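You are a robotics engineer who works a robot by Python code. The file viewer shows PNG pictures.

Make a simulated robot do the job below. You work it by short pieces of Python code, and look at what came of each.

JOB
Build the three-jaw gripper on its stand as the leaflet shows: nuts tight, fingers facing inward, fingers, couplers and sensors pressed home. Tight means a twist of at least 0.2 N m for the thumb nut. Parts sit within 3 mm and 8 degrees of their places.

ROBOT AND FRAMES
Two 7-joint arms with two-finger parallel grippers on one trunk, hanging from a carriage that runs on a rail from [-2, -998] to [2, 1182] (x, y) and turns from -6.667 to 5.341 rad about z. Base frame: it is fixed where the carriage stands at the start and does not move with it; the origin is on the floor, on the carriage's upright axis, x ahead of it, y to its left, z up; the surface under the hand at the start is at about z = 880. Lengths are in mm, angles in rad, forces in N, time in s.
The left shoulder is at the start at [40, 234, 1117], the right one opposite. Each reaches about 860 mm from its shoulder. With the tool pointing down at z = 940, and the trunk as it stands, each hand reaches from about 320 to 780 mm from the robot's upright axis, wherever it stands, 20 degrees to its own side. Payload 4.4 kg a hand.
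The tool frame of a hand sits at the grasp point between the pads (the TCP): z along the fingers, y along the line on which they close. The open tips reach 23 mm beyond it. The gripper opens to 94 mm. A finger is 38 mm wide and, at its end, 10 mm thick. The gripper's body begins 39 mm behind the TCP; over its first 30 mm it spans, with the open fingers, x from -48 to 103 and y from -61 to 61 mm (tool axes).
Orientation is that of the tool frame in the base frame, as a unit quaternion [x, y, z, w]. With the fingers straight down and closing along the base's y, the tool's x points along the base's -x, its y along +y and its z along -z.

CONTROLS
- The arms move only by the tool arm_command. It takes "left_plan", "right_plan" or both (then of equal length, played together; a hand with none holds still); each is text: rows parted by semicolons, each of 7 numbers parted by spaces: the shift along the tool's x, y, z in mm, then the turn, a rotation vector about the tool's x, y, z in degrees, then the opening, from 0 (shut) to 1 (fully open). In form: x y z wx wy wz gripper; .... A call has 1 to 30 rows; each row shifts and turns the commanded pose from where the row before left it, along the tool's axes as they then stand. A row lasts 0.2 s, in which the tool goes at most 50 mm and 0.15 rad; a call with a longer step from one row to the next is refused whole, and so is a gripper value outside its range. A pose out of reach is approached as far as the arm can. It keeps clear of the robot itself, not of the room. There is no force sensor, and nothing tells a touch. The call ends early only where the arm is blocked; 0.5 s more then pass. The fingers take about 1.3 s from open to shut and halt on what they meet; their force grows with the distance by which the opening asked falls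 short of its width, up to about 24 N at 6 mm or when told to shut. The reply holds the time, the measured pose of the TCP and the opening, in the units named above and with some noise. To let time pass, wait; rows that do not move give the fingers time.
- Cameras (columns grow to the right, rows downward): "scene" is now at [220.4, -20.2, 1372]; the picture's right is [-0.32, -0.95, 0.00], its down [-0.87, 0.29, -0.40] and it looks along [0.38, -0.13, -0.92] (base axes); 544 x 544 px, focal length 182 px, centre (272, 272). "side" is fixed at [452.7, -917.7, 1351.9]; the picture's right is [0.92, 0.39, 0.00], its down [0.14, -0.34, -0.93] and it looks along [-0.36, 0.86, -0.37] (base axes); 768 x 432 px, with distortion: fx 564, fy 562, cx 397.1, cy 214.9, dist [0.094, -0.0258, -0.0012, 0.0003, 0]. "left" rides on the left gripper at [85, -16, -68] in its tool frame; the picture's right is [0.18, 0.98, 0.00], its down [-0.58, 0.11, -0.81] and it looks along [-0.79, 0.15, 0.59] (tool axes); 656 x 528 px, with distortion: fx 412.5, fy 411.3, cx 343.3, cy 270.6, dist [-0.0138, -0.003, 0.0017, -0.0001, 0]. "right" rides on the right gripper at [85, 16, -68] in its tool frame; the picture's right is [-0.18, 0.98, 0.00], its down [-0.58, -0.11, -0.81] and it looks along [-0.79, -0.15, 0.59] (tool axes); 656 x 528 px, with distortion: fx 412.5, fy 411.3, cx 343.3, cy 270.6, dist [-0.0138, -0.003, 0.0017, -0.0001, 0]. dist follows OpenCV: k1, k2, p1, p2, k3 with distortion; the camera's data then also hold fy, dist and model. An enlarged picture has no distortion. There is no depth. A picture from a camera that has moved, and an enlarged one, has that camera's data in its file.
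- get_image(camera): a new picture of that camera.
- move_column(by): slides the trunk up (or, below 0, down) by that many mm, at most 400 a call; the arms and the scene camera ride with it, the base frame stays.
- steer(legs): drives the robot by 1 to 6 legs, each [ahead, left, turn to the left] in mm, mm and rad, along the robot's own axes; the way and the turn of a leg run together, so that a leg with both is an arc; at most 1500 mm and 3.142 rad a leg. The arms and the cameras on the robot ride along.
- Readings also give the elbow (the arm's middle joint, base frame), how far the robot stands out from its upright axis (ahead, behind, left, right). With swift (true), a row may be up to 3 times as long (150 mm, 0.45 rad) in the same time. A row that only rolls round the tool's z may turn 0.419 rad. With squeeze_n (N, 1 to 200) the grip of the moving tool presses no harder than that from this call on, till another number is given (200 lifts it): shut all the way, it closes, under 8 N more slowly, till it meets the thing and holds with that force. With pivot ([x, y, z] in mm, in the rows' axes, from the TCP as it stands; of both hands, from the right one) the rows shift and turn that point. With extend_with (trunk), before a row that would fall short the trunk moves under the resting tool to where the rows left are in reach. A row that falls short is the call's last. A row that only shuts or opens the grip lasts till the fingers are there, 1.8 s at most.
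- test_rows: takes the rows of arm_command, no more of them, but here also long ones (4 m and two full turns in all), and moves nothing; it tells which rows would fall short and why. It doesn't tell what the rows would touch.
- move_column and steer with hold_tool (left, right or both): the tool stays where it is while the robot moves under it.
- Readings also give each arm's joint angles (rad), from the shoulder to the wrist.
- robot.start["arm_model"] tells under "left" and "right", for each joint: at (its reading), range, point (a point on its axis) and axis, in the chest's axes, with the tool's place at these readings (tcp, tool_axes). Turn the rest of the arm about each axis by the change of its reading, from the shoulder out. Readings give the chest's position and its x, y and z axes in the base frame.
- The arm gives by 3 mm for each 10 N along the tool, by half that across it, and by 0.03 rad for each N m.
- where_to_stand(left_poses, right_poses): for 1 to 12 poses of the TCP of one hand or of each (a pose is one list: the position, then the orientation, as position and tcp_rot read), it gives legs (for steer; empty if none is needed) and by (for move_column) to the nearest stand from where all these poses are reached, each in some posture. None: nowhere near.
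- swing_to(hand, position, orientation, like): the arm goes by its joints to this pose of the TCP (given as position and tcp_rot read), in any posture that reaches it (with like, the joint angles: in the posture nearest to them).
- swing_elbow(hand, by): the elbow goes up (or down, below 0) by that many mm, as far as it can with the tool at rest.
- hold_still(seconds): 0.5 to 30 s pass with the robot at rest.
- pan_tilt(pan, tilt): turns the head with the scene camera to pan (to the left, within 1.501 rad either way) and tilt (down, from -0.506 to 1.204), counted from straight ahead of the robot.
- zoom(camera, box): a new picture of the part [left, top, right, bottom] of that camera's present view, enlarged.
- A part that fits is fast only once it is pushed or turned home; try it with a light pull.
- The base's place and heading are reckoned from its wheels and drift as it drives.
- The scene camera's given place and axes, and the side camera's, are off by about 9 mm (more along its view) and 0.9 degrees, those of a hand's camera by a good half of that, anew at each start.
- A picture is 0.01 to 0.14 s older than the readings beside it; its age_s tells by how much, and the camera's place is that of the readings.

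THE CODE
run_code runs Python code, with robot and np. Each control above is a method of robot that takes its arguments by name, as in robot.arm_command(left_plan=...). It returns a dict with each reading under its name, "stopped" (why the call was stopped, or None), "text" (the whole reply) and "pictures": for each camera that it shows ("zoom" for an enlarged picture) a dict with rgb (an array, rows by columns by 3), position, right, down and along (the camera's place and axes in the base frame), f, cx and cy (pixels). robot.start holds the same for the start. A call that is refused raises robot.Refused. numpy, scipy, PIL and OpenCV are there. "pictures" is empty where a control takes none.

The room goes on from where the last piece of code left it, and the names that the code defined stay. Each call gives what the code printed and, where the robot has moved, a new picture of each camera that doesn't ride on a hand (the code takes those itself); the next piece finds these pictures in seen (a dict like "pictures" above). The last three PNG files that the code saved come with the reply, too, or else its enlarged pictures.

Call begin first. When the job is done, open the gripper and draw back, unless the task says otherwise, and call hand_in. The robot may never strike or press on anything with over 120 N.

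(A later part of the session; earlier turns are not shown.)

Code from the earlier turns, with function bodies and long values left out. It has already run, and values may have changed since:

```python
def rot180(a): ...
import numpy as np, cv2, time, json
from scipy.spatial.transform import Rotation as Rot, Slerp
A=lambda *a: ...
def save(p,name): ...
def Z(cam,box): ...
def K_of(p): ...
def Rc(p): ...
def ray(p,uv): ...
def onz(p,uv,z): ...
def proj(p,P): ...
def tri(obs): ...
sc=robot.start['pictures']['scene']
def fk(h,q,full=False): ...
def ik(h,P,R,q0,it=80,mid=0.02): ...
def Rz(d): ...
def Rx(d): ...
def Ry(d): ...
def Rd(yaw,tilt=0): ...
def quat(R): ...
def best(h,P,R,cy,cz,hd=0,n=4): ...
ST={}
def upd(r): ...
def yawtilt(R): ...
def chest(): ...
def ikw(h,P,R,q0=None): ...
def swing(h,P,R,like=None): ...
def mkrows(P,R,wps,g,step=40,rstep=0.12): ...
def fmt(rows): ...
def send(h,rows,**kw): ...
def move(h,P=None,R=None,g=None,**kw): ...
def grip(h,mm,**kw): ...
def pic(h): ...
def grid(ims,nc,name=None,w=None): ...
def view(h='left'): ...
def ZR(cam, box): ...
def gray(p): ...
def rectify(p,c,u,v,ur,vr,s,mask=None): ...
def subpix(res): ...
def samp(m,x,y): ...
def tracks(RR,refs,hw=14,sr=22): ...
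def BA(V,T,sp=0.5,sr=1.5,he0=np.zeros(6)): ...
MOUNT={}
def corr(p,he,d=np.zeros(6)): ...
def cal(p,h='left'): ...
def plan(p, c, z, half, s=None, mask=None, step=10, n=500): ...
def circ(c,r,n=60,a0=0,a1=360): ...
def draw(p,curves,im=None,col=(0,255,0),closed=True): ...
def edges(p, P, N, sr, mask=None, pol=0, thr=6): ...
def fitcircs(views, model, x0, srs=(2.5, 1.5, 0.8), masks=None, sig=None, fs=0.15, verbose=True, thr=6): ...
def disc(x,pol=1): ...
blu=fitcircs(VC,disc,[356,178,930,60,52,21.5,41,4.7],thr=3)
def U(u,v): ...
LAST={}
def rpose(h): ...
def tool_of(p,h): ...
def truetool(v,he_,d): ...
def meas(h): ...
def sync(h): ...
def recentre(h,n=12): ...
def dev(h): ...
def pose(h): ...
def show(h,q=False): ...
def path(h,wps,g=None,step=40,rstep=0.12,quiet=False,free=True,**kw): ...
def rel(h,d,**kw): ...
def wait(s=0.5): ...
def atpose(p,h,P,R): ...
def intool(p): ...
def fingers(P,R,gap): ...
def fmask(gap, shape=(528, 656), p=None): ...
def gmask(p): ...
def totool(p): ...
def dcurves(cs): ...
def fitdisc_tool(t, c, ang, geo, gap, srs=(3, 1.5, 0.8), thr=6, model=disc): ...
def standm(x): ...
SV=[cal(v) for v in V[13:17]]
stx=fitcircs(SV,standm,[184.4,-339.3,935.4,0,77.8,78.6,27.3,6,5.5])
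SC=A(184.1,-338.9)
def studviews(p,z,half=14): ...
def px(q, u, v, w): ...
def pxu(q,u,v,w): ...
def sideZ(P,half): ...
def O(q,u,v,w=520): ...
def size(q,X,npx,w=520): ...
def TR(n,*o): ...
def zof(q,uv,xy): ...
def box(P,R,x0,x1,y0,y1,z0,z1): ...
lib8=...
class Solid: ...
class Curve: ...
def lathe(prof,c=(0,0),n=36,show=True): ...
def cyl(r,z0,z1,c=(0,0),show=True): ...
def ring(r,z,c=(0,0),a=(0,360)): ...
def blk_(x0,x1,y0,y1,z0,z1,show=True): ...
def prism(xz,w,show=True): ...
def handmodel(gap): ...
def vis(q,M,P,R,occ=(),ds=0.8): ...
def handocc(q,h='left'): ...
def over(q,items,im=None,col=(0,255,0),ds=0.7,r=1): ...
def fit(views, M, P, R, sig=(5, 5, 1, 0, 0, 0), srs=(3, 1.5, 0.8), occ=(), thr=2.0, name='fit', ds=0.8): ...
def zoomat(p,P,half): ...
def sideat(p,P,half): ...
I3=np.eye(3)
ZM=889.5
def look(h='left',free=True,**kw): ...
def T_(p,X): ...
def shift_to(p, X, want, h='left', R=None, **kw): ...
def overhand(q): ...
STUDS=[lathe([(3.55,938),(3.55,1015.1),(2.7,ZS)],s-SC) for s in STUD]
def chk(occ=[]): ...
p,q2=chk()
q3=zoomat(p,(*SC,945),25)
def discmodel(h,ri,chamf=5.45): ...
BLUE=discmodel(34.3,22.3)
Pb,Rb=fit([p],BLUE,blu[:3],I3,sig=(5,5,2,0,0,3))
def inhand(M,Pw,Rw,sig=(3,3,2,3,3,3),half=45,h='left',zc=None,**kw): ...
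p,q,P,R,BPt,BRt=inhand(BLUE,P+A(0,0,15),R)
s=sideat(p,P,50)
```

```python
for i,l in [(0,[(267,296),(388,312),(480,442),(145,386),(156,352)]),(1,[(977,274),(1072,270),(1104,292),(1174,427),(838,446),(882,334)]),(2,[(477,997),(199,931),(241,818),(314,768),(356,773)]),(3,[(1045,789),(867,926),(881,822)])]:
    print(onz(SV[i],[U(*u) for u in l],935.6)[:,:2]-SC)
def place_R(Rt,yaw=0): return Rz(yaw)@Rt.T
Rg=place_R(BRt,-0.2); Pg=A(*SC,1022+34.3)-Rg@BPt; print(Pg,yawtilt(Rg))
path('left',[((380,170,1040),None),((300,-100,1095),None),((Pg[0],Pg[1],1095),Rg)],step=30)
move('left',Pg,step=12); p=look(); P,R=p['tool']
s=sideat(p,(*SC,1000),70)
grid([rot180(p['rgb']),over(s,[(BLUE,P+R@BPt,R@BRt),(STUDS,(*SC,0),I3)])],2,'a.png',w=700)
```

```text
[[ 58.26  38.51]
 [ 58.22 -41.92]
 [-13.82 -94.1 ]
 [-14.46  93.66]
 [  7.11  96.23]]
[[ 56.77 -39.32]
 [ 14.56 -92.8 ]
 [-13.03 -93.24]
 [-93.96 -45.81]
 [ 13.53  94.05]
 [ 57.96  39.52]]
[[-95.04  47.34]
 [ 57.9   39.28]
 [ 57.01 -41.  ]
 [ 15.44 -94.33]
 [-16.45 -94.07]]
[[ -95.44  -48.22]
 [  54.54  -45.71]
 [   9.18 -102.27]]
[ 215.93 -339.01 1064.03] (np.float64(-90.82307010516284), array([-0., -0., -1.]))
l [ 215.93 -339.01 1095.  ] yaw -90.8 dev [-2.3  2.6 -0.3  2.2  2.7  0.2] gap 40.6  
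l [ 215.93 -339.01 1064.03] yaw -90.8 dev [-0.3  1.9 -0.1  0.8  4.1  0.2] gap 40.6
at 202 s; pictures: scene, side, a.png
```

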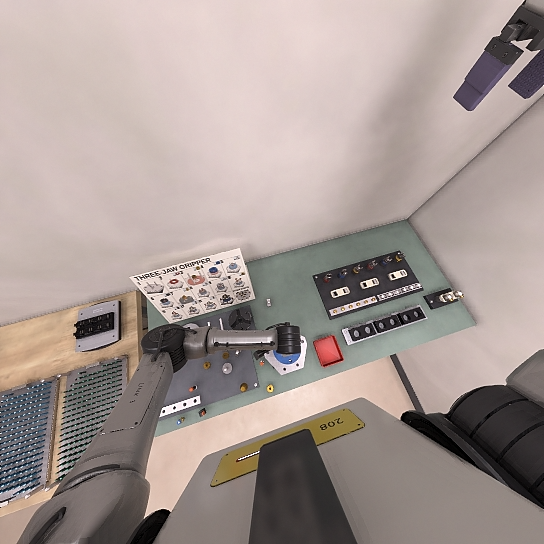

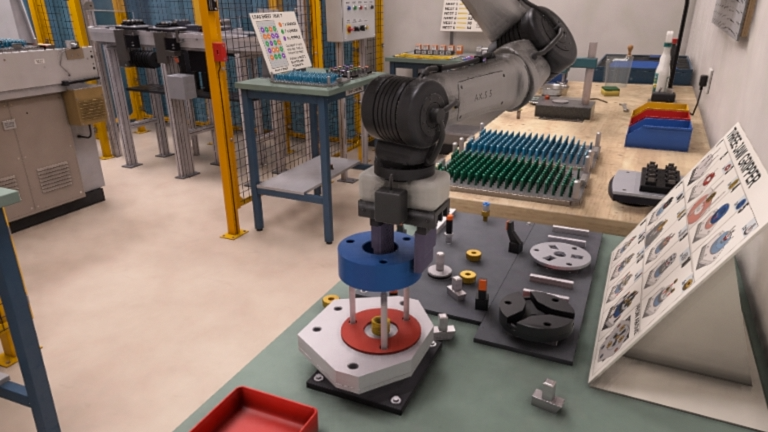

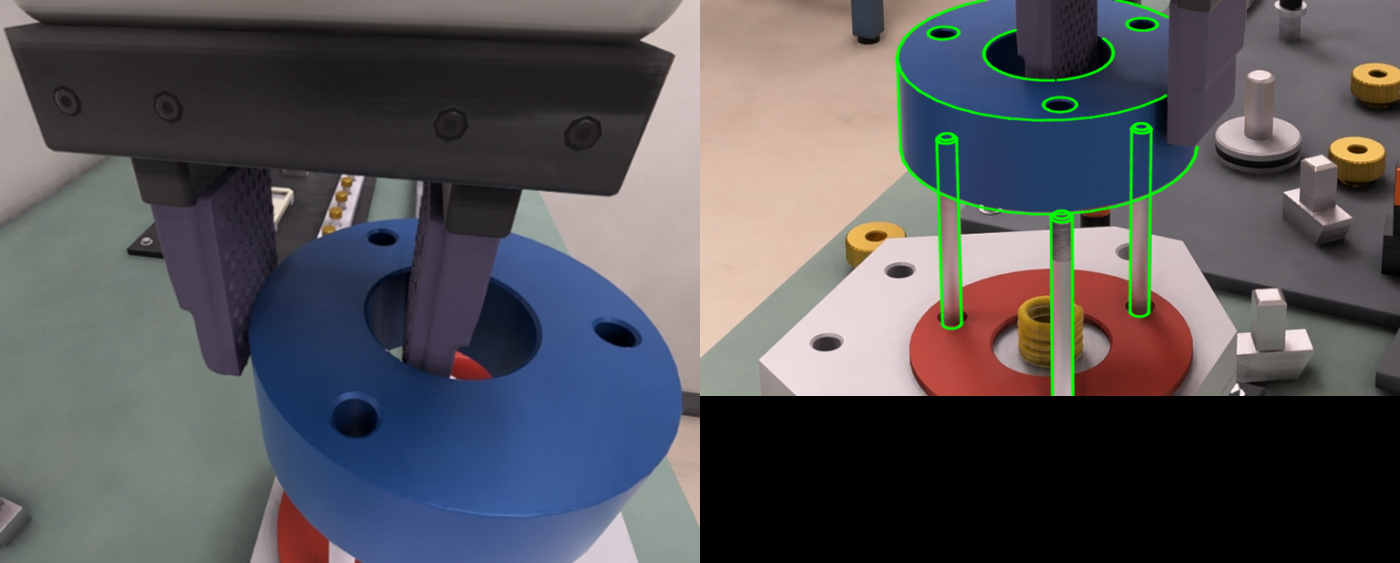

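```python
Rr=Rd(32,-30); Pr=A(-85,-462,1045)-Rr@A(85,16,-68); print(Pr)
for q0 in ([0,0.5,-1.3,1.8,0,-0.8,1.2],[-0.5,0.8,-1.3,2,0,-0.8,1.2]):
    print(ikw('right',Pr,Rr,q0)); print(ikw('right',(60,-750,1120),Rd(32,-10),q0))
q=ikw('right',(60,-750,1120),Rd(32,-10),[0,0.5,-1.3,1.8,0,-0.8,1.2])[0]
r=swing('right',(60,-750,1120),Rd(32,-10),q); print(r['right_elbow'])
```

```text
[  14.74 -418.54 1028.61]
(array([-0.37,  0.83, -1.43,  2.16, -0.77, -1.06,  1.18]), np.float64(3.498476056325817e-13), np.float64(0.0), array([0.78, 1.23, 1.14, 0.35, 2.09, 0.95, 1.82]))
(array([-0.15,  1.77, -1.46,  2.24, -0.49, -0.43,  1.48]), np.float64(1.2730419646209808e-13), np.float64(0.0), array([1.  , 0.8 , 1.1 , 0.27, 2.37, 1.57, 1.52]))
(array([-0.38,  0.83, -1.42,  2.16, -0.77, -1.06,  1.18]), np.float64(3.296374622653849e-13), np.float64(0.0), array([0.77, 1.23, 1.15, 0.35, 2.09, 0.95, 1.82]))
(array([-0.18,  1.77, -1.44,  2.24, -0.5 , -0.44,  1.49]), np.float64(2.7565029002503855e-13), np.float64(0.0), array([0.97, 0.8 , 1.12, 0.27, 2.36, 1.57, 1.51]))
r [  60.3 -749.7 1120.5] yaw 32.1 dev  gap 94.0  
[50.4, -884.0, 1582.9]
at 210 s; pictures: scene, side
```

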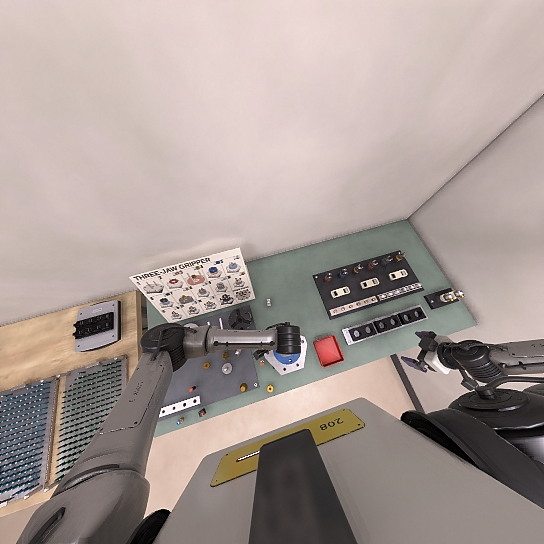

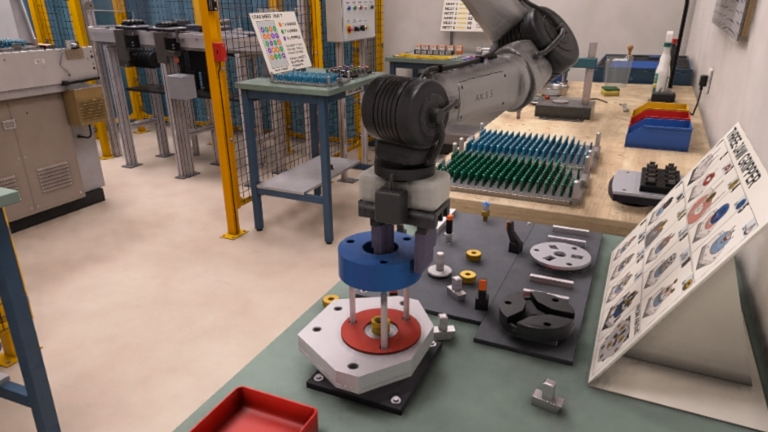

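```python
MRl,mtl=MOUNT['left']; F_=np.diag([1,-1,1.])
MOUNT['right']=(F_@MRl@np.diag([-1,1,1.]),A(85.3,16.3,-68.3)); print(MOUNT['right'][0])
path('right',[((0,-520,1080),Rr),(Pr,Rr)]); show('right',True)
r_=look('right'); save(rot180(r_['rgb']),'a.png')
```

```text
[[-0.18 -0.58 -0.79]
 [ 0.98 -0.11 -0.15]
 [-0.   -0.81  0.59]]
r [  14.74 -418.54 1028.61] yaw 32.0 dev [-0.7 -2.  -1.3 -2.1  5.3 -0.5] gap 94.0  
r [  14.74 -418.54 1028.61] yaw 32.0 dev [-0.7 -2.  -1.3 -2.1  5.3 -0.5] gap 94.0 [-0.22  0.84 -1.61  2.17 -0.76 -1.15  1.27]
at 216 s; pictures: scene, side, a.png
```

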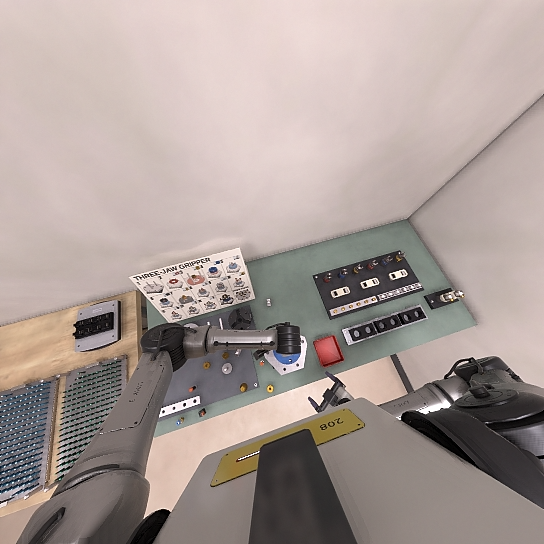

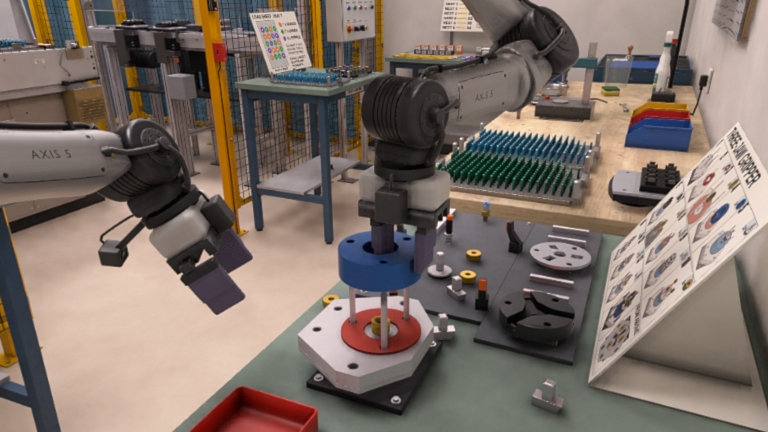

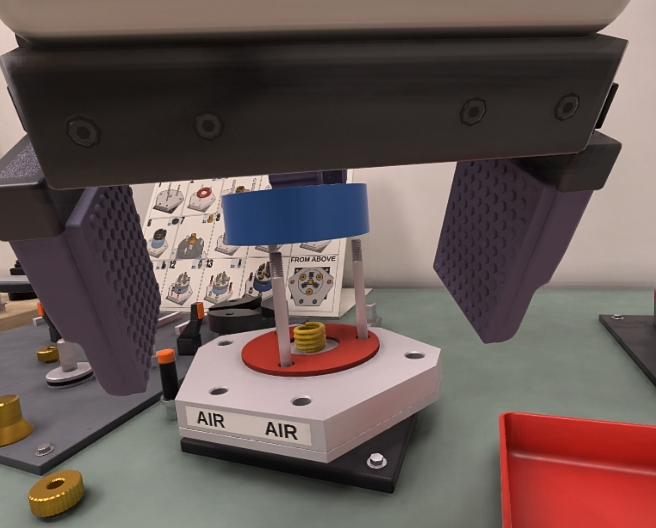

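```python
Rr=Rd(20,-30); Pr=A(-100,-385,1048)-Rr@A(85,16,-68); ROBS=(Pr.copy(),Rr.copy())
move('right',Pr,Rr); r_=look('right')
PLATE=[Solid([(x,y,z) for x,y in[(57.6,39.8),(57.6,-40.2),(14.5,-93.8),(-14.3,-93.8),(-94.8,-46.7),(-94.8,46.7),(-14.3,93.8),(14.5,93.8)] for z in(935.6,914)])]
SOCKS=[ring(k[3]+.35,935.6,A(k[:2])-stx[:2]) for k in standm(stx)]
GASK=[cyl(52,935.6,939.8),ring(21.8,939.8)]
BASE=STUDS+PLATE+SOCKS+GASK
def recam(q,P,R,P0):  # the model meant for P0 was found at (P,R): move the camera to match
    q=dict(q); q.update(position=R.T@(q['position']-P)+A(P0),right=R.T@q['right'],down=R.T@q['down'],along=R.T@q['along']); q.pop('_f',None); return q
def centred(M,dz):
    import copy; o=[]
    for m in M:
        m=copy.deepcopy(m); m.a[:,2]-=dz; m.b[:,2]-=dz
        if hasattr(m,'eq'):
            for e in(m.eq,m.e1,m.e2): e[:,3]+=e[:,2]*dz
        o.append(m)
    return o
p=look(); P,R=p['tool']; held=(BLUE,P+R@BPt,R@BRt)
q=zoomat(r_,(*SC,975),75); B0=centred(BASE,960); S0=A(*SC,960)
Pq,Rq=fit([q],B0,S0,I3,sig=(9,9,9,0,0,0),srs=(9,6,3,1.5),occ=[held],ds=1.5)
Pq,Rq=fit([q],B0,Pq,Rq,sig=(9,9,9,1,1,1),srs=(2,1.2,.8),occ=[held],ds=1.5)
grid([over(q,[(B0,Pq,Rq)]),over(recam(q,Pq,Rq,S0),[held])],2,'a.png')
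```

```text
r [   6.59 -363.23 1031.61] yaw 20.0 dev [ 1.1 -0.6 -0.1 -3.3  7.4  0.1] gap 94.0  
fit [ 186.58 -337.33  964.97] rot [0. 0. 0.] n 974 med 0.38
fit [ 187.44 -337.11  964.73] rot [ 0.46 -0.18 -0.23] n 932 med 0.25
at 222 s; pictures: scene, side, a.png
```

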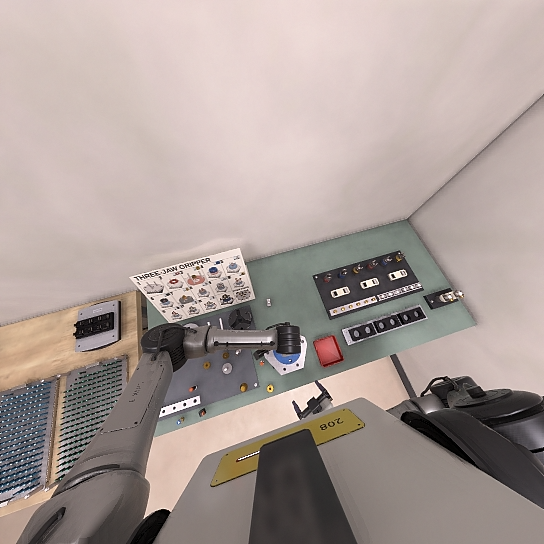

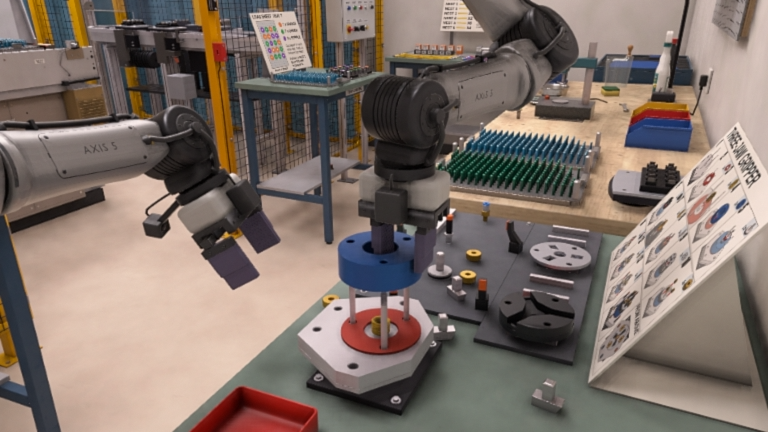

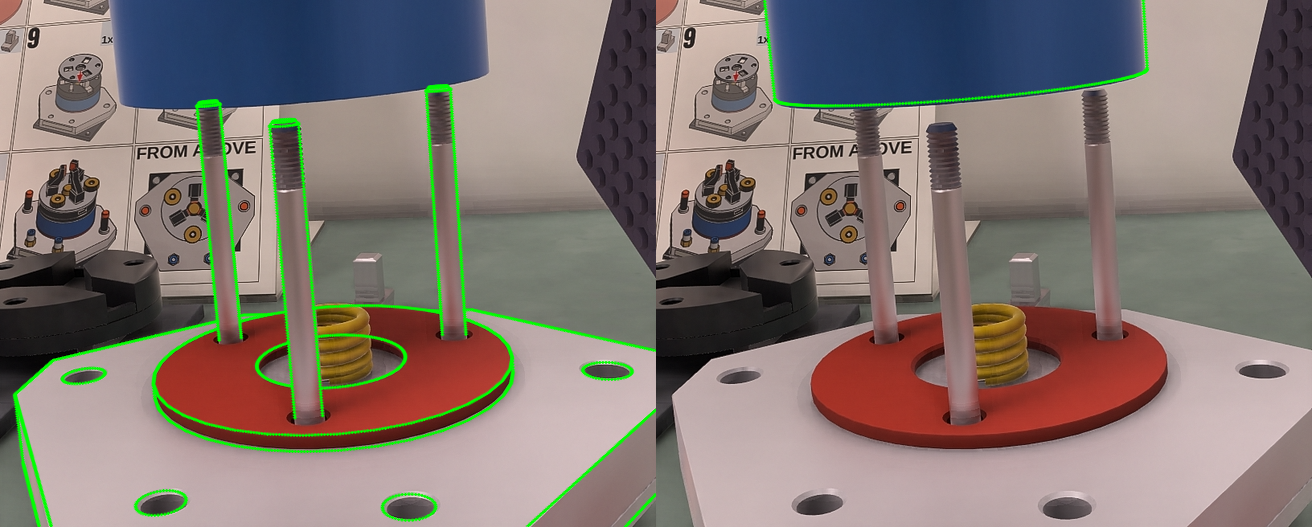

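```python
qq=recam(q,Pq,Rq,S0); RC={k:qq[k] for k in('position','right','down','along')}
def rview(P,half):
    b=dict(r_); b.update(RC); b['hand']=r_['hand']; return zoomat(b,P,half)
def hand_now(h='left'): return (handmodel(ST[h+'_finger_gap']),)+meas(h)
def obs(P,half,ref=None,occ=(),sig=(1.5,1.5,1.5,0,0,0),v=True):
    o=[]
    for q in (rview(P,half),sideZ(P,half)):
        q['hand']=hand_now()
        if ref is not None:
            Pq,_=fit([q],ref,(*SC,0),I3,sig=sig,srs=(1.5,.8),occ=occ,name=None,ds=1); d=Pq-A(*SC,0); d-=(d@q['along'])*q['along']
            if v: print('reg',q['cam'],d)
            q['position']=q['position']-d
        o.append(q)
    return o
O2=obs((*SC,1010),58,STUDS,[held])
Pm,Rm=fit(O2,BLUE,held[1],held[2],sig=(3,3,2,1,1,1),occ=[(STUDS,A(*SC,0),I3)]); print('offset',Pm[:2]-SC,'pred',held[1]-Pm)
grid([over(o,[(BLUE,Pm,Rm),(STUDS,(*SC,0),I3)]) for o in O2],2,'a.png',w=600)
```

```text
reg right [ 0.03 -0.02  0.16]
reg side [-0.04  0.4   0.98]
fit [ 183.15 -337.1  1054.53] rot [ 0.01  0.03 -0.08] n 928 med 0.15
offset [-0.95  1.8 ] pred [ 0.35 -0.65  1.68]
at 224 s; pictures: a.png
```

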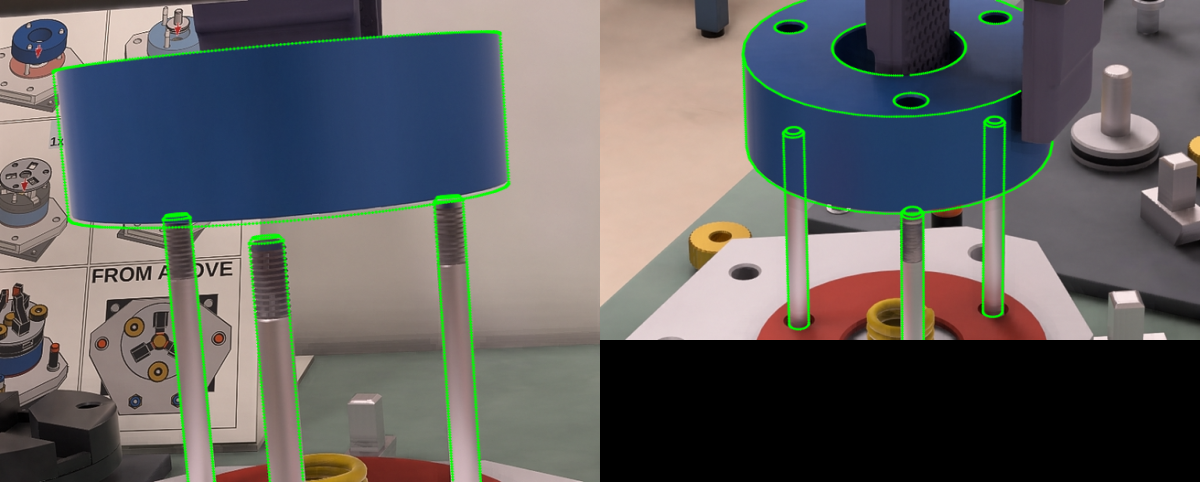

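```python
def measure(M,Pt,Rt,Pc,half,ref,sig=(3,3,2,.7,.7,1),target=None,occ=None):
    wait(0.5); P,R=meas('left'); held=(M,P+R@Pt,R@Rt); O2=obs(Pc,half,ref,[held],v=False)
    Pm,Rm=fit(O2,M,held[1],held[2],sig=sig,occ=[(ref if occ is None else occ,A(*SC,0),I3)],name=None); t=SC if target is None else A(target[:2])
    print('offset',Pm[:2]-t,'z %.1f'%Pm[2],'rot',np.degrees(Rot.from_matrix(Rm).as_rotvec()),'by readings',held[1][:2]-t,'%.1f'%held[1][2]); return Pm,Rm,O2
rel('left',(0.6,-1.2,-2),step=3); Pm,Rm,O2=measure(BLUE,BPt,BRt,(*SC,1010),58,STUDS)
d=SC-Pm[:2]
if np.abs(d).max()>0.7: rel('left',(*(0.7*d),0)); Pm,Rm,O2=measure(BLUE,BPt,BRt,(*SC,1010),58,STUDS)
if np.abs(SC-Pm[:2]).max()<1.1:
    rel('left',(0,0,-8),step=2,free=False); Pm,Rm,O2=measure(BLUE,BPt,BRt,(*SC,1010),58,STUDS)
grid([over(o,[(BLUE,Pm,Rm)]) for o in O2],2,'a.png',w=500)
```

```text
l [ 215.98 -339.16 1061.9 ] yaw -90.8 dev [ 0.9 -0.1 -0.1  0.5  3.5  0.3] gap 40.6  
offset [ 0.57 -0.29] z 1053.7 rot [0.06 0.14 0.02] by readings [ 0.93 -0.19] 1054.2
l [ 215.98 -339.16 1053.9 ] yaw -90.8 dev [ 0.6  1.6 -1.7  0.5  3.5  0.3] gap 40.6  
offset [ 0.42 -0.04] z 1044.5 rot [-0.09  0.64 -0.13] by readings [0.63 1.41] 1044.7
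at 232 s; pictures: scene, side, a.png
```

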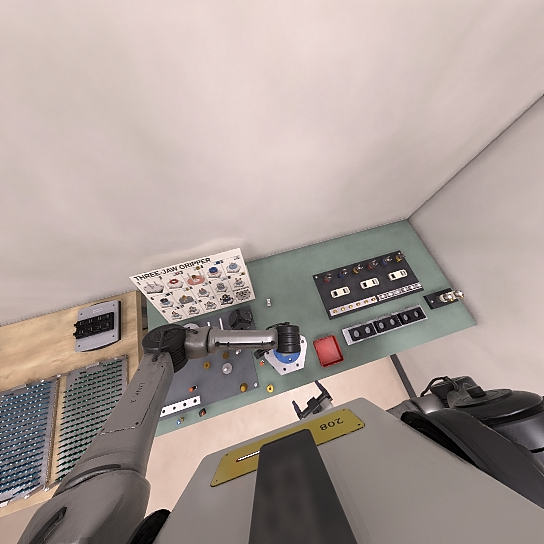

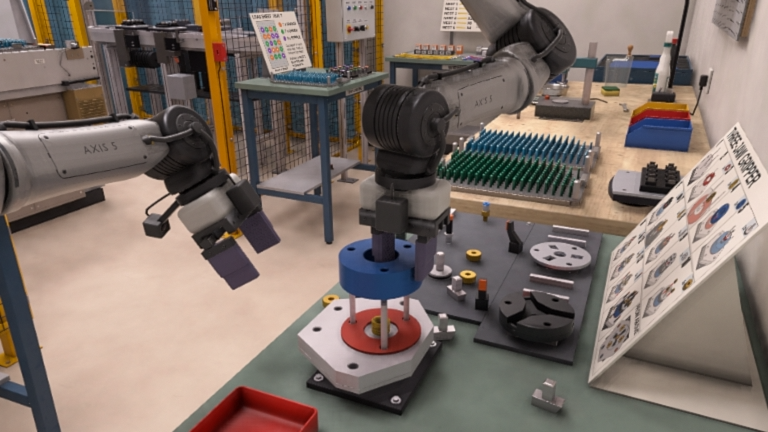

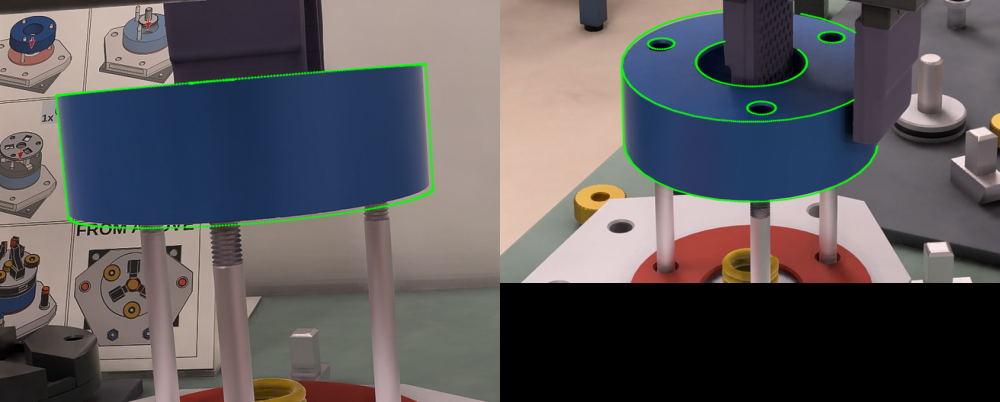

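```python
def descend(z,dz=10,lim=2.8,h='left',step=4):
    while pose(h)[0][2]>z+0.01:
        P=pose(h)[0].copy(); P[2]=max(z,P[2]-dz); move(h,P,step=step,free=False,quiet=True); d=dev(h)
        if d[2]>lim:
            wait(0.5); LAST[h]=(ST['time'],pic(h)); d=dev(h)
            if d[2]>lim-0.5: print('contact at cmd %.1f'%P[2],d.round(1)); return False
    print('down at %.1f'%z,dev(h).round(1)); return True
ok=descend(990); ok=ok and descend(979.5,dz=3.5)
Pm,Rm,O2=measure(BLUE,BPt,BRt,(*SC,975),58,STUDS)
grid([over(o,[]) for o in O2],2,'a.png',w=500)
```

```text
down at 990.0 [-0.6 -0.5  0.4  1.9 -0.7  0.3]
down at 979.5 [-0.6 -0.   1.9  1.8 -3.5 -2.5]
offset [ 0.31 -0.95] z 974.2 rot [0.21 0.12 0.34] by readings [-0.61 -0.19] 973.6
at 245 s; pictures: scene, side, a.png
```

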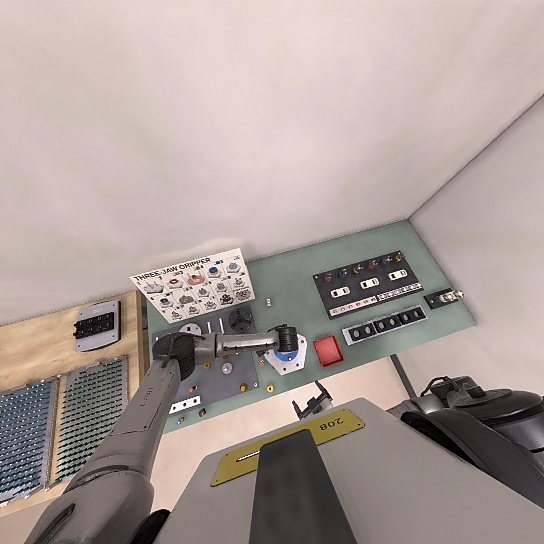

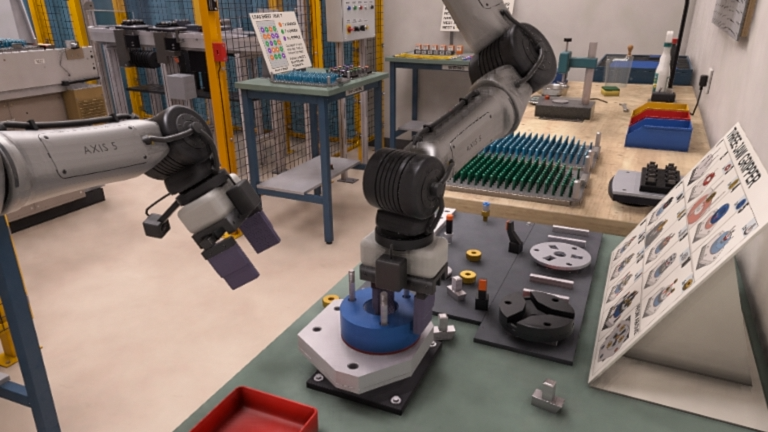

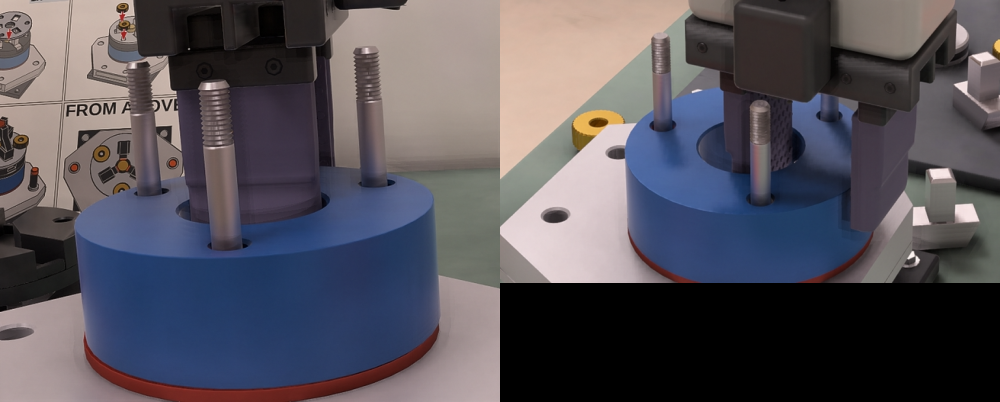

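```python
rel('left',(0,0,1.5),free=False); grip('left',52); move('left',pose('left')[0]*A(1,1,0)+A(0,0,1065),step=20)
p=look(); Pb,Rb=fit([p,zoomat(p,(*SC,974),55)],BLUE,(*SC,973.8),I3,sig=(3,3,2,0,0,2),occ=[(STUDS,A(*SC,0),I3)])
PISTON=[lathe([(20.1,0),(20.9,0.8),(20.9,9.7),(20.1,10.5)]),lathe([(6.8,10.5),(6.8,41.2),(5.5,42.5)])]
path('left',[((174.6,-150,1050),Rd(-60)),((174.6,-76.4,975),None)],g=32/94); p=look(); q=zoomat(p,(174.6,-76.4,910),35); s=sideat(p,(174.6,-76.4,915),30)
Pp,_=fit([q,s],PISTON,(174.6,-76.4,ZM),I3,sig=(5,5,2,0,0,0)); print(T_(p,Pp))
grid([over(q,[(PISTON,Pp,I3)]),over(s,[(PISTON,Pp,I3)])],2,'a.png',w=560)
```

```text
l [ 215.98 -339.16  981.  ] yaw -90.8 dev [-0.7 -0.   0.5  0.4 -2.1 -2.5] gap 40.6  
gap 51.7
l [ 215.98 -339.16 1065.  ] yaw -90.8 dev [ 0.4  0.2  1.3  3.3  3.5 -2.5] gap 51.7  
fit [ 183.54 -339.63  972.07] rot [ 0.   0.  -0.5] n 770 med 0.14
l [174.6 -76.4 975. ] yaw -60.0 dev [ 0.  -0.3  2.6 -4.2  4.7 -7.2] gap 31.6  
fit [174.08 -76.04 889.58] rot [0. 0. 0.] n 847 med 0.25
[ 1.73  0.35 87.99]
at 253 s; pictures: scene, side, a.png
```

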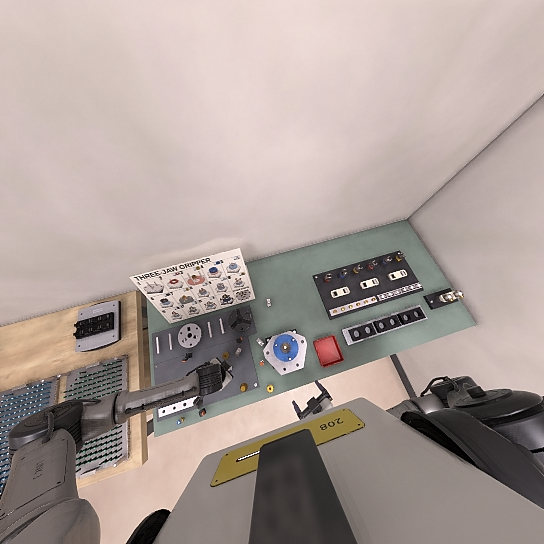

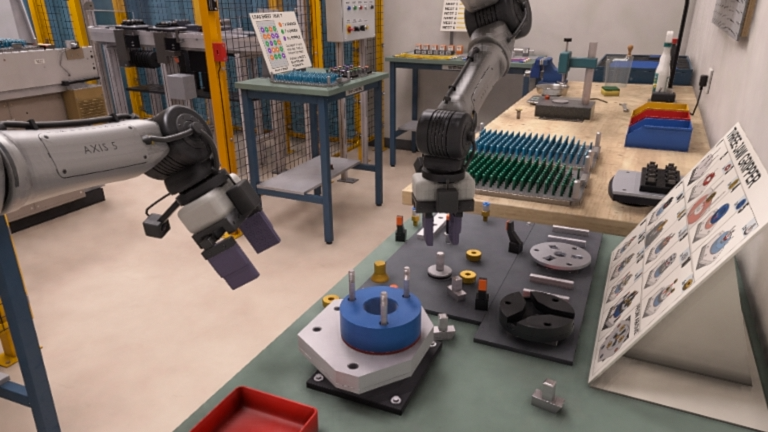

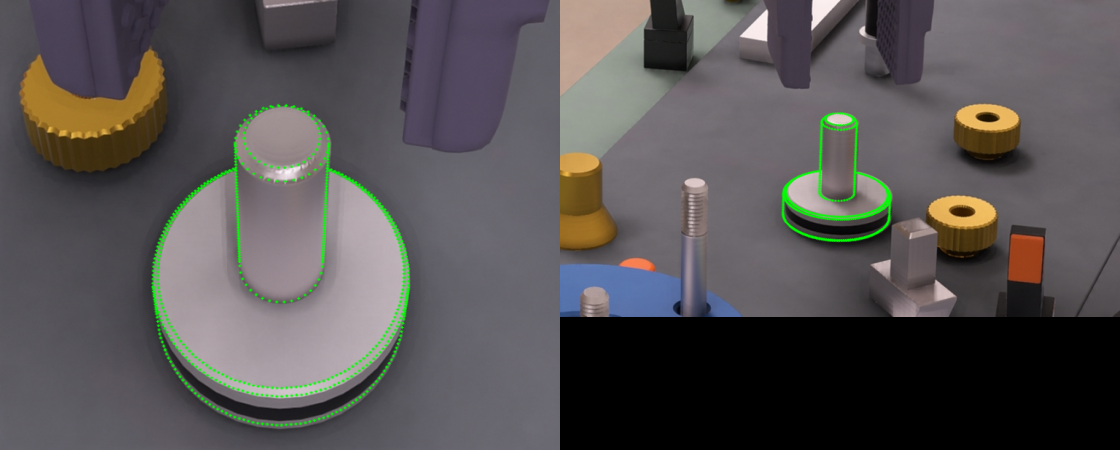

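```python
shift_to(p,Pp,(0,-0.4,49.5),R=Rd(-60),step=12)
p,q,P,R,Pt,Rt=inhand(PISTON,Pp,I3,sig=(3,3,1,0,0,0),half=32,zc=Pp+A(0,0,20))
grip('left',0,squeeze_n=18); rel('left',(0,0,25),step=8)
p,q,P,R,PPt,PRt=inhand(PISTON,P+A(0,0,25),I3,sig=(2,2,1,2,2,0),half=32,zc=Pp+A(0,0,45))
im1=over(q,[(PISTON,P,R)])
Rg=Rd(-60); Pg=A(*SC,979)-Rg@PPt
path('left',[((174,-80,1080),None),((Pg[0],Pg[1],1080),Rg)],step=35); look()
move('left',Pg,Rg,step=15); look()
BLUE_ON=centred(BLUE,-973.6); REF=STUDS+BLUE_ON
Pm,Rm,O2=measure(PISTON,PPt,PRt,(*SC,985),38,REF,sig=(3,3,2,1,1,0))
grid([im1]+[over(o,[(PISTON,Pm,Rm),(REF,(*SC,0),I3)]) for o in O2],3,'a.png',w=520)
```

```text
l [174.39 -75.3  938.05] yaw -60.0 dev [-0.9 -1.   1.4 -3.5  2.   4.4] gap 31.6  
fit [172.01 -72.77 892.44] rot [0. 0. 0.] n 683 med 0.15
in tool [ 3.5   0.38 46.85]
gap 12.7
l [173.75 -75.73 964.05] yaw -59.9 dev [-0.3  1.2 -0.3 -1.2  2.6  2.9] gap 12.7  
fit [172.78 -73.15 921.43] rot [-6.   -8.27  0.  ] n 522 med 0.25
in tool [ 2.93 -0.16 42.49]
l [ 185.7  -341.36 1080.  ] yaw -60.0 dev [-0.4 -0.8  0.  -2.5  3.7  4.4] gap 12.7  
l [ 185.7  -341.36 1021.49] yaw -60.0 dev [-1.9  2.4 -1.2  0.5 -7.2 -1.8] gap 12.7  
offset [-0.12  1.47] z 975.8 rot [-7.9  -7.28 -0.07] by readings [-1.54  2.27] 977.3
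at 264 s; pictures: scene, side, a.png
```

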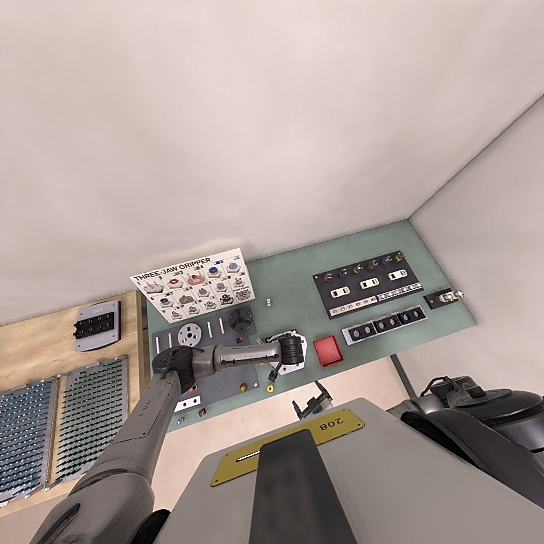

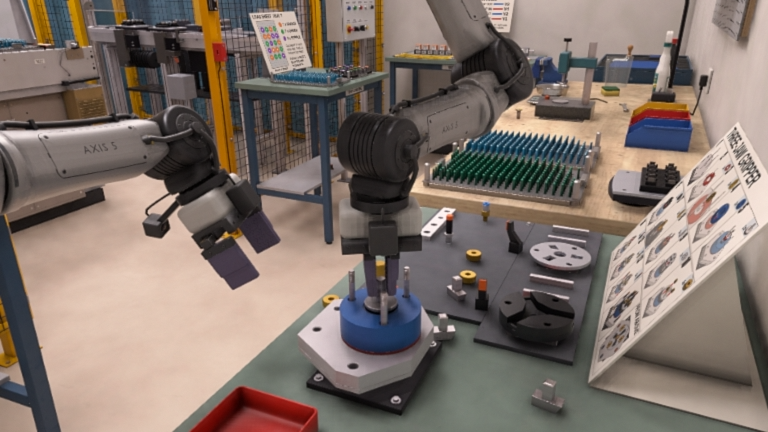

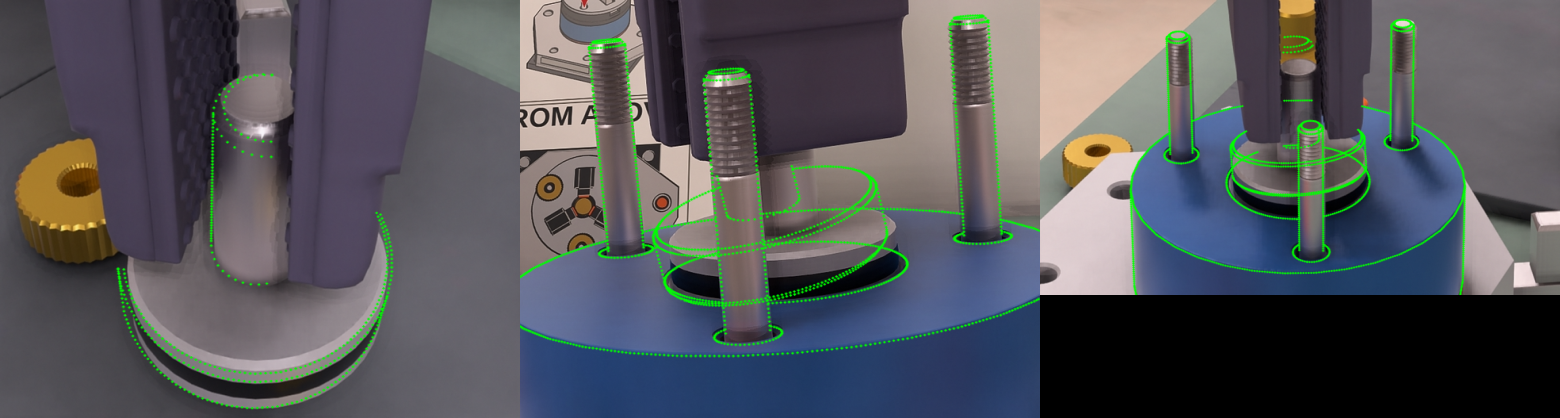

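```python
lib8b=lib8.split('def fit(views')[1].split('_look0=look')[0]
lib8b='def fit(views'+lib8b.replace("[y/sig[fr]*0.3])","[])").replace("s=least_squares(f,y,loss='cauchy',f_scale=0.25*sr); y=s.x","""c=0.25*sr
        def g(y):
            e=f(y); e=np.sign(e)*c*np.sqrt(np.log1p((e/c)**2)); return np.r_[e/0.3*np.sqrt(12/max(12,len(e))),y/sig[fr]]
        s=least_squares(g,y); y=s.x""").replace("e=np.abs(s.fun[:-len(y)]); ","e=np.abs(f(y))")
open('/workdir/lib8b.py','w').write(lib8b); exec(lib8b)
PPt=A(0.5,-0.4,49.3); PRt=Rd(-60).T
Pm,Rm,O2=measure(PISTON,PPt,PRt,(*SC,985),30,REF,sig=(2,2,2,.7,.7,0),occ=STUDS+[Solid(np.vstack([circ((0,0,z),52) for z in(940,973.6)]))])
p=look(free=False); q=zoomat(p,(*SC,980),30)
grid([over(q,[(PISTON,Pm,Rm)])]+[over(o,[(PISTON,Pm,Rm)]) for o in O2],3,'a.png',w=520)
```

```text
offset [0.37 0.01] z 970.8 rot [ 0.24 -0.25 -0.1 ] by readings [-0.41  0.06] 970.5
at 265 s; pictures: scene, side, a.png
```

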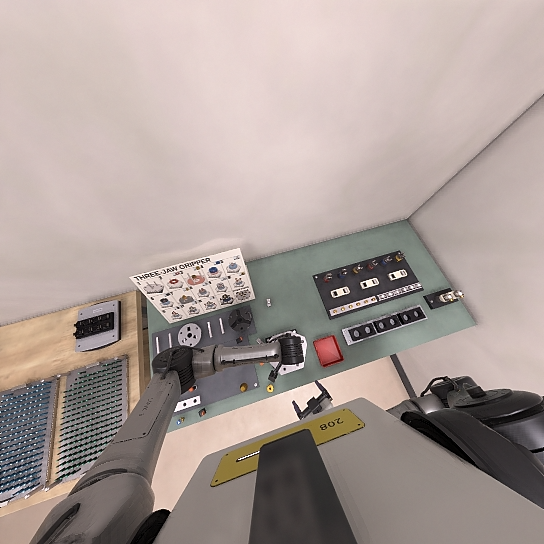

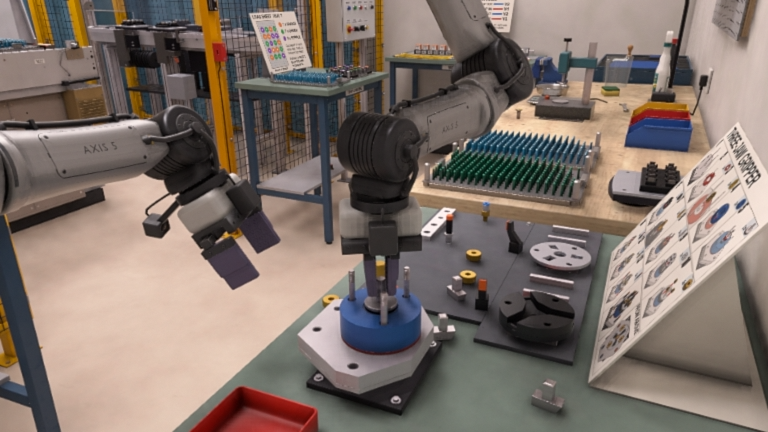

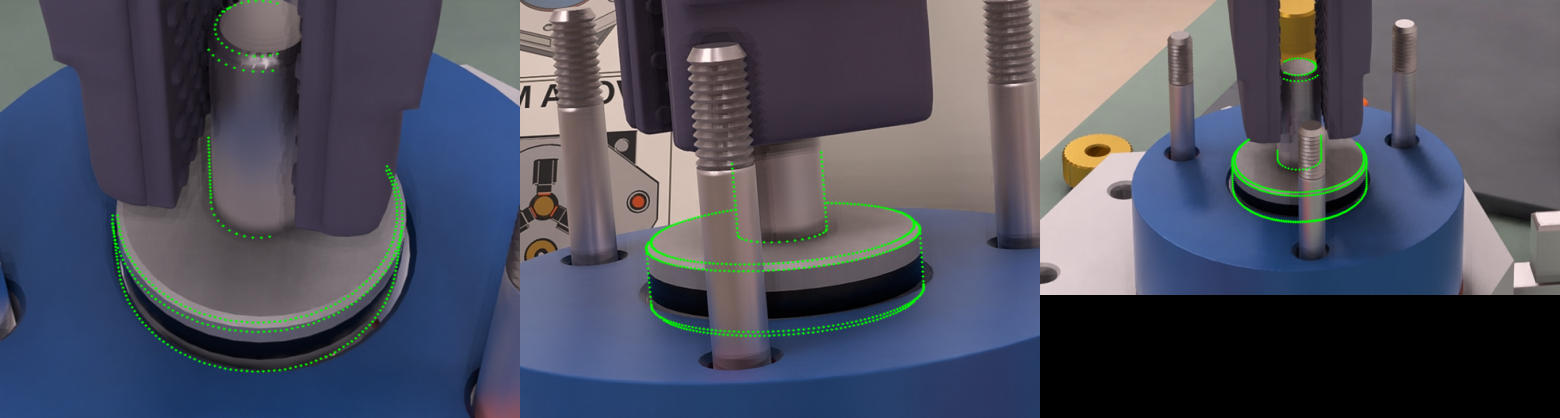

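```python
rel('left',(-0.8,1.2,0),free=False); z0=pose('left')[0][2]
descend(z0-19.5,dz=4)
Pm,Rm,O2=measure(PISTON,PPt,PRt,(*SC,985),30,REF,sig=(2,2,2,.7,.7,0),occ=STUDS+[Solid(np.vstack([circ((0,0,z),52) for z in(940,973.6)]))])
grip('left',24); rel('left',(0,0,45),step=15); p=look(); q=zoomat(p,(*SC,980),35)
O2=obs((*SC,985),35,REF)
grid([over(q,[])]+[over(o,[]) for o in O2],3,'a.png',w=520)
```

```text
l [ 184.15 -338.98 1021.04] yaw -60.0 dev [-0.6  0.5 -1.2 -0.5 -6.  -1.1] gap 12.7  
contact at cmd 1001.5 [-0.   1.   2.8 -0.7 -3.  -0.6]
offset [-0.01  0.84] z 954.9 rot [-0.09 -0.21 -0.1 ] by readings [-1.23  1.91] 955.2
gap 23.9
l [ 184.15 -338.98 1046.54] yaw -60.0 dev [ 1.3  1.2 -1.1  0.5 -4.3 -1.1] gap 23.9  
reg right [-0.06  0.2  -0.16]
reg side [0.05 0.29 0.62]
at 272 s; pictures: scene, side, a.png
```

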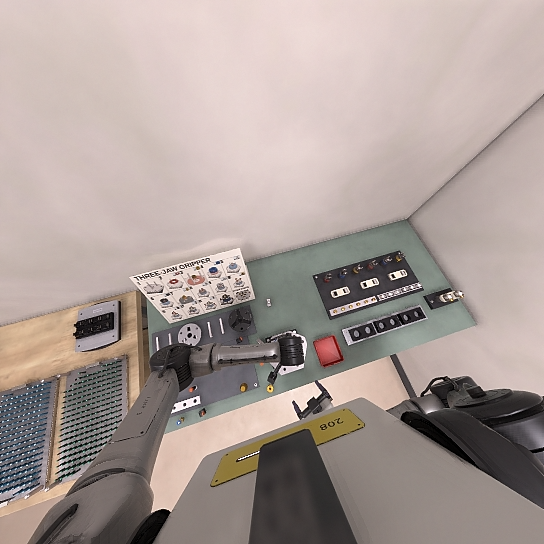

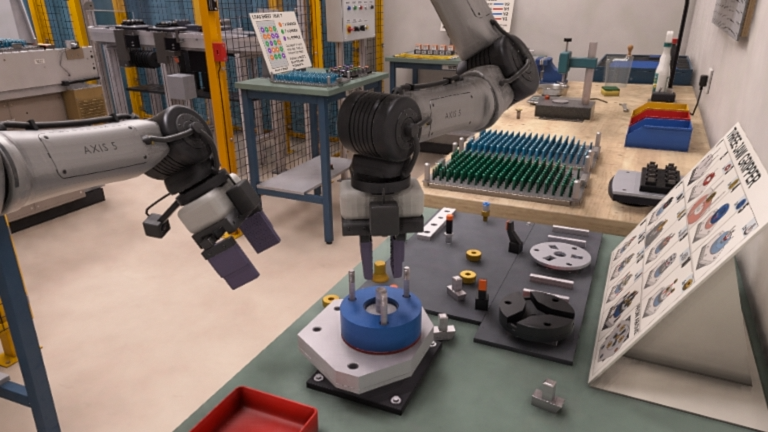

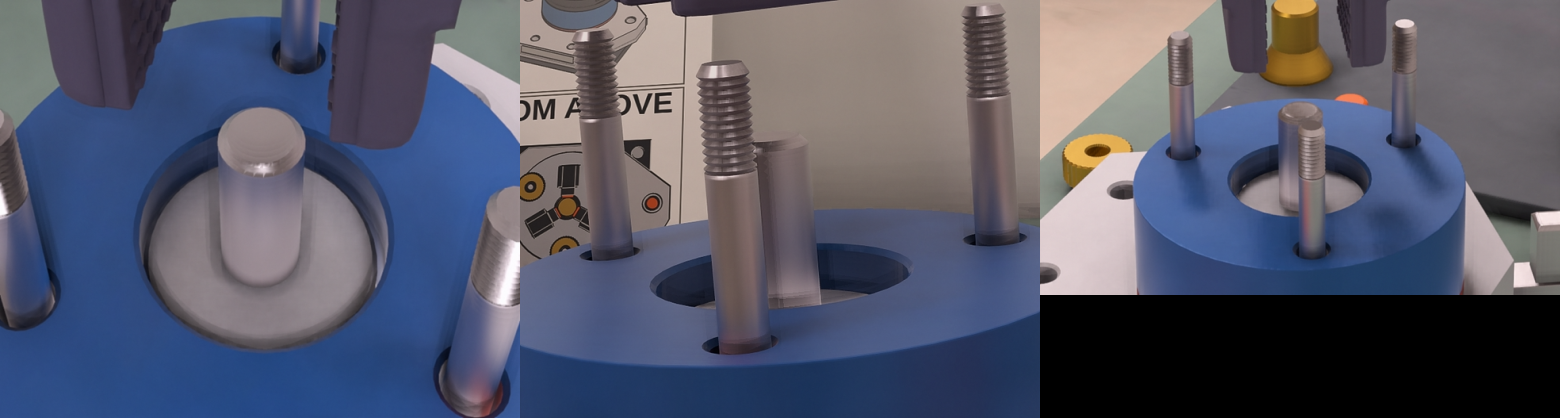

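```python
ROD=[lathe([(6.8,-22),(6.8,-1.3),(5.5,0)])]
Prod,_=fit([q]+O2,ROD,(*SC,997),I3,sig=(2,2,2,0,0,0),occ=[(STUDS,A(*SC,0),I3)],name='rod')
path('left',[((200,-320,1070),None),((330,-176,1010),Rd(0,25))],g=1); p1=look(); q1=zoomat(p1,(354.6,-176.3,915),58)
move('left',(340,-160,985),Rd(-75,5)); p2=look(); q2=zoomat(p2,(354.6,-176.3,915),58)
def bright(im,g=0.55): return (255*(im/255.)**g).astype(np.uint8)
s=sideat(p2,(354.6,-176.3,910),45)
grid([bright(plan(q1,(354.6,-176.3),922.2,56,n=640)),bright(plan(q2,(354.6,-176.3),922.2,56,n=640))],2,'a.png')
save(bright(s['rgb']),'b.png')
```

```text
rod [ 183.95 -338.12  997.46] rot [0. 0. 0.] n 244 med 0.19
l [ 330. -176. 1010.] yaw 0.0 dev [-1.3  1.7  0.8  2.  -0.7 -0.4] gap 93.6  
l [ 340. -160.  985.] yaw -75.0 dev [-0.1 -1.   1.7 -0.4  1.4 -2. ] gap 93.6
at 278 s; pictures: scene, side, a.png, b.png
```

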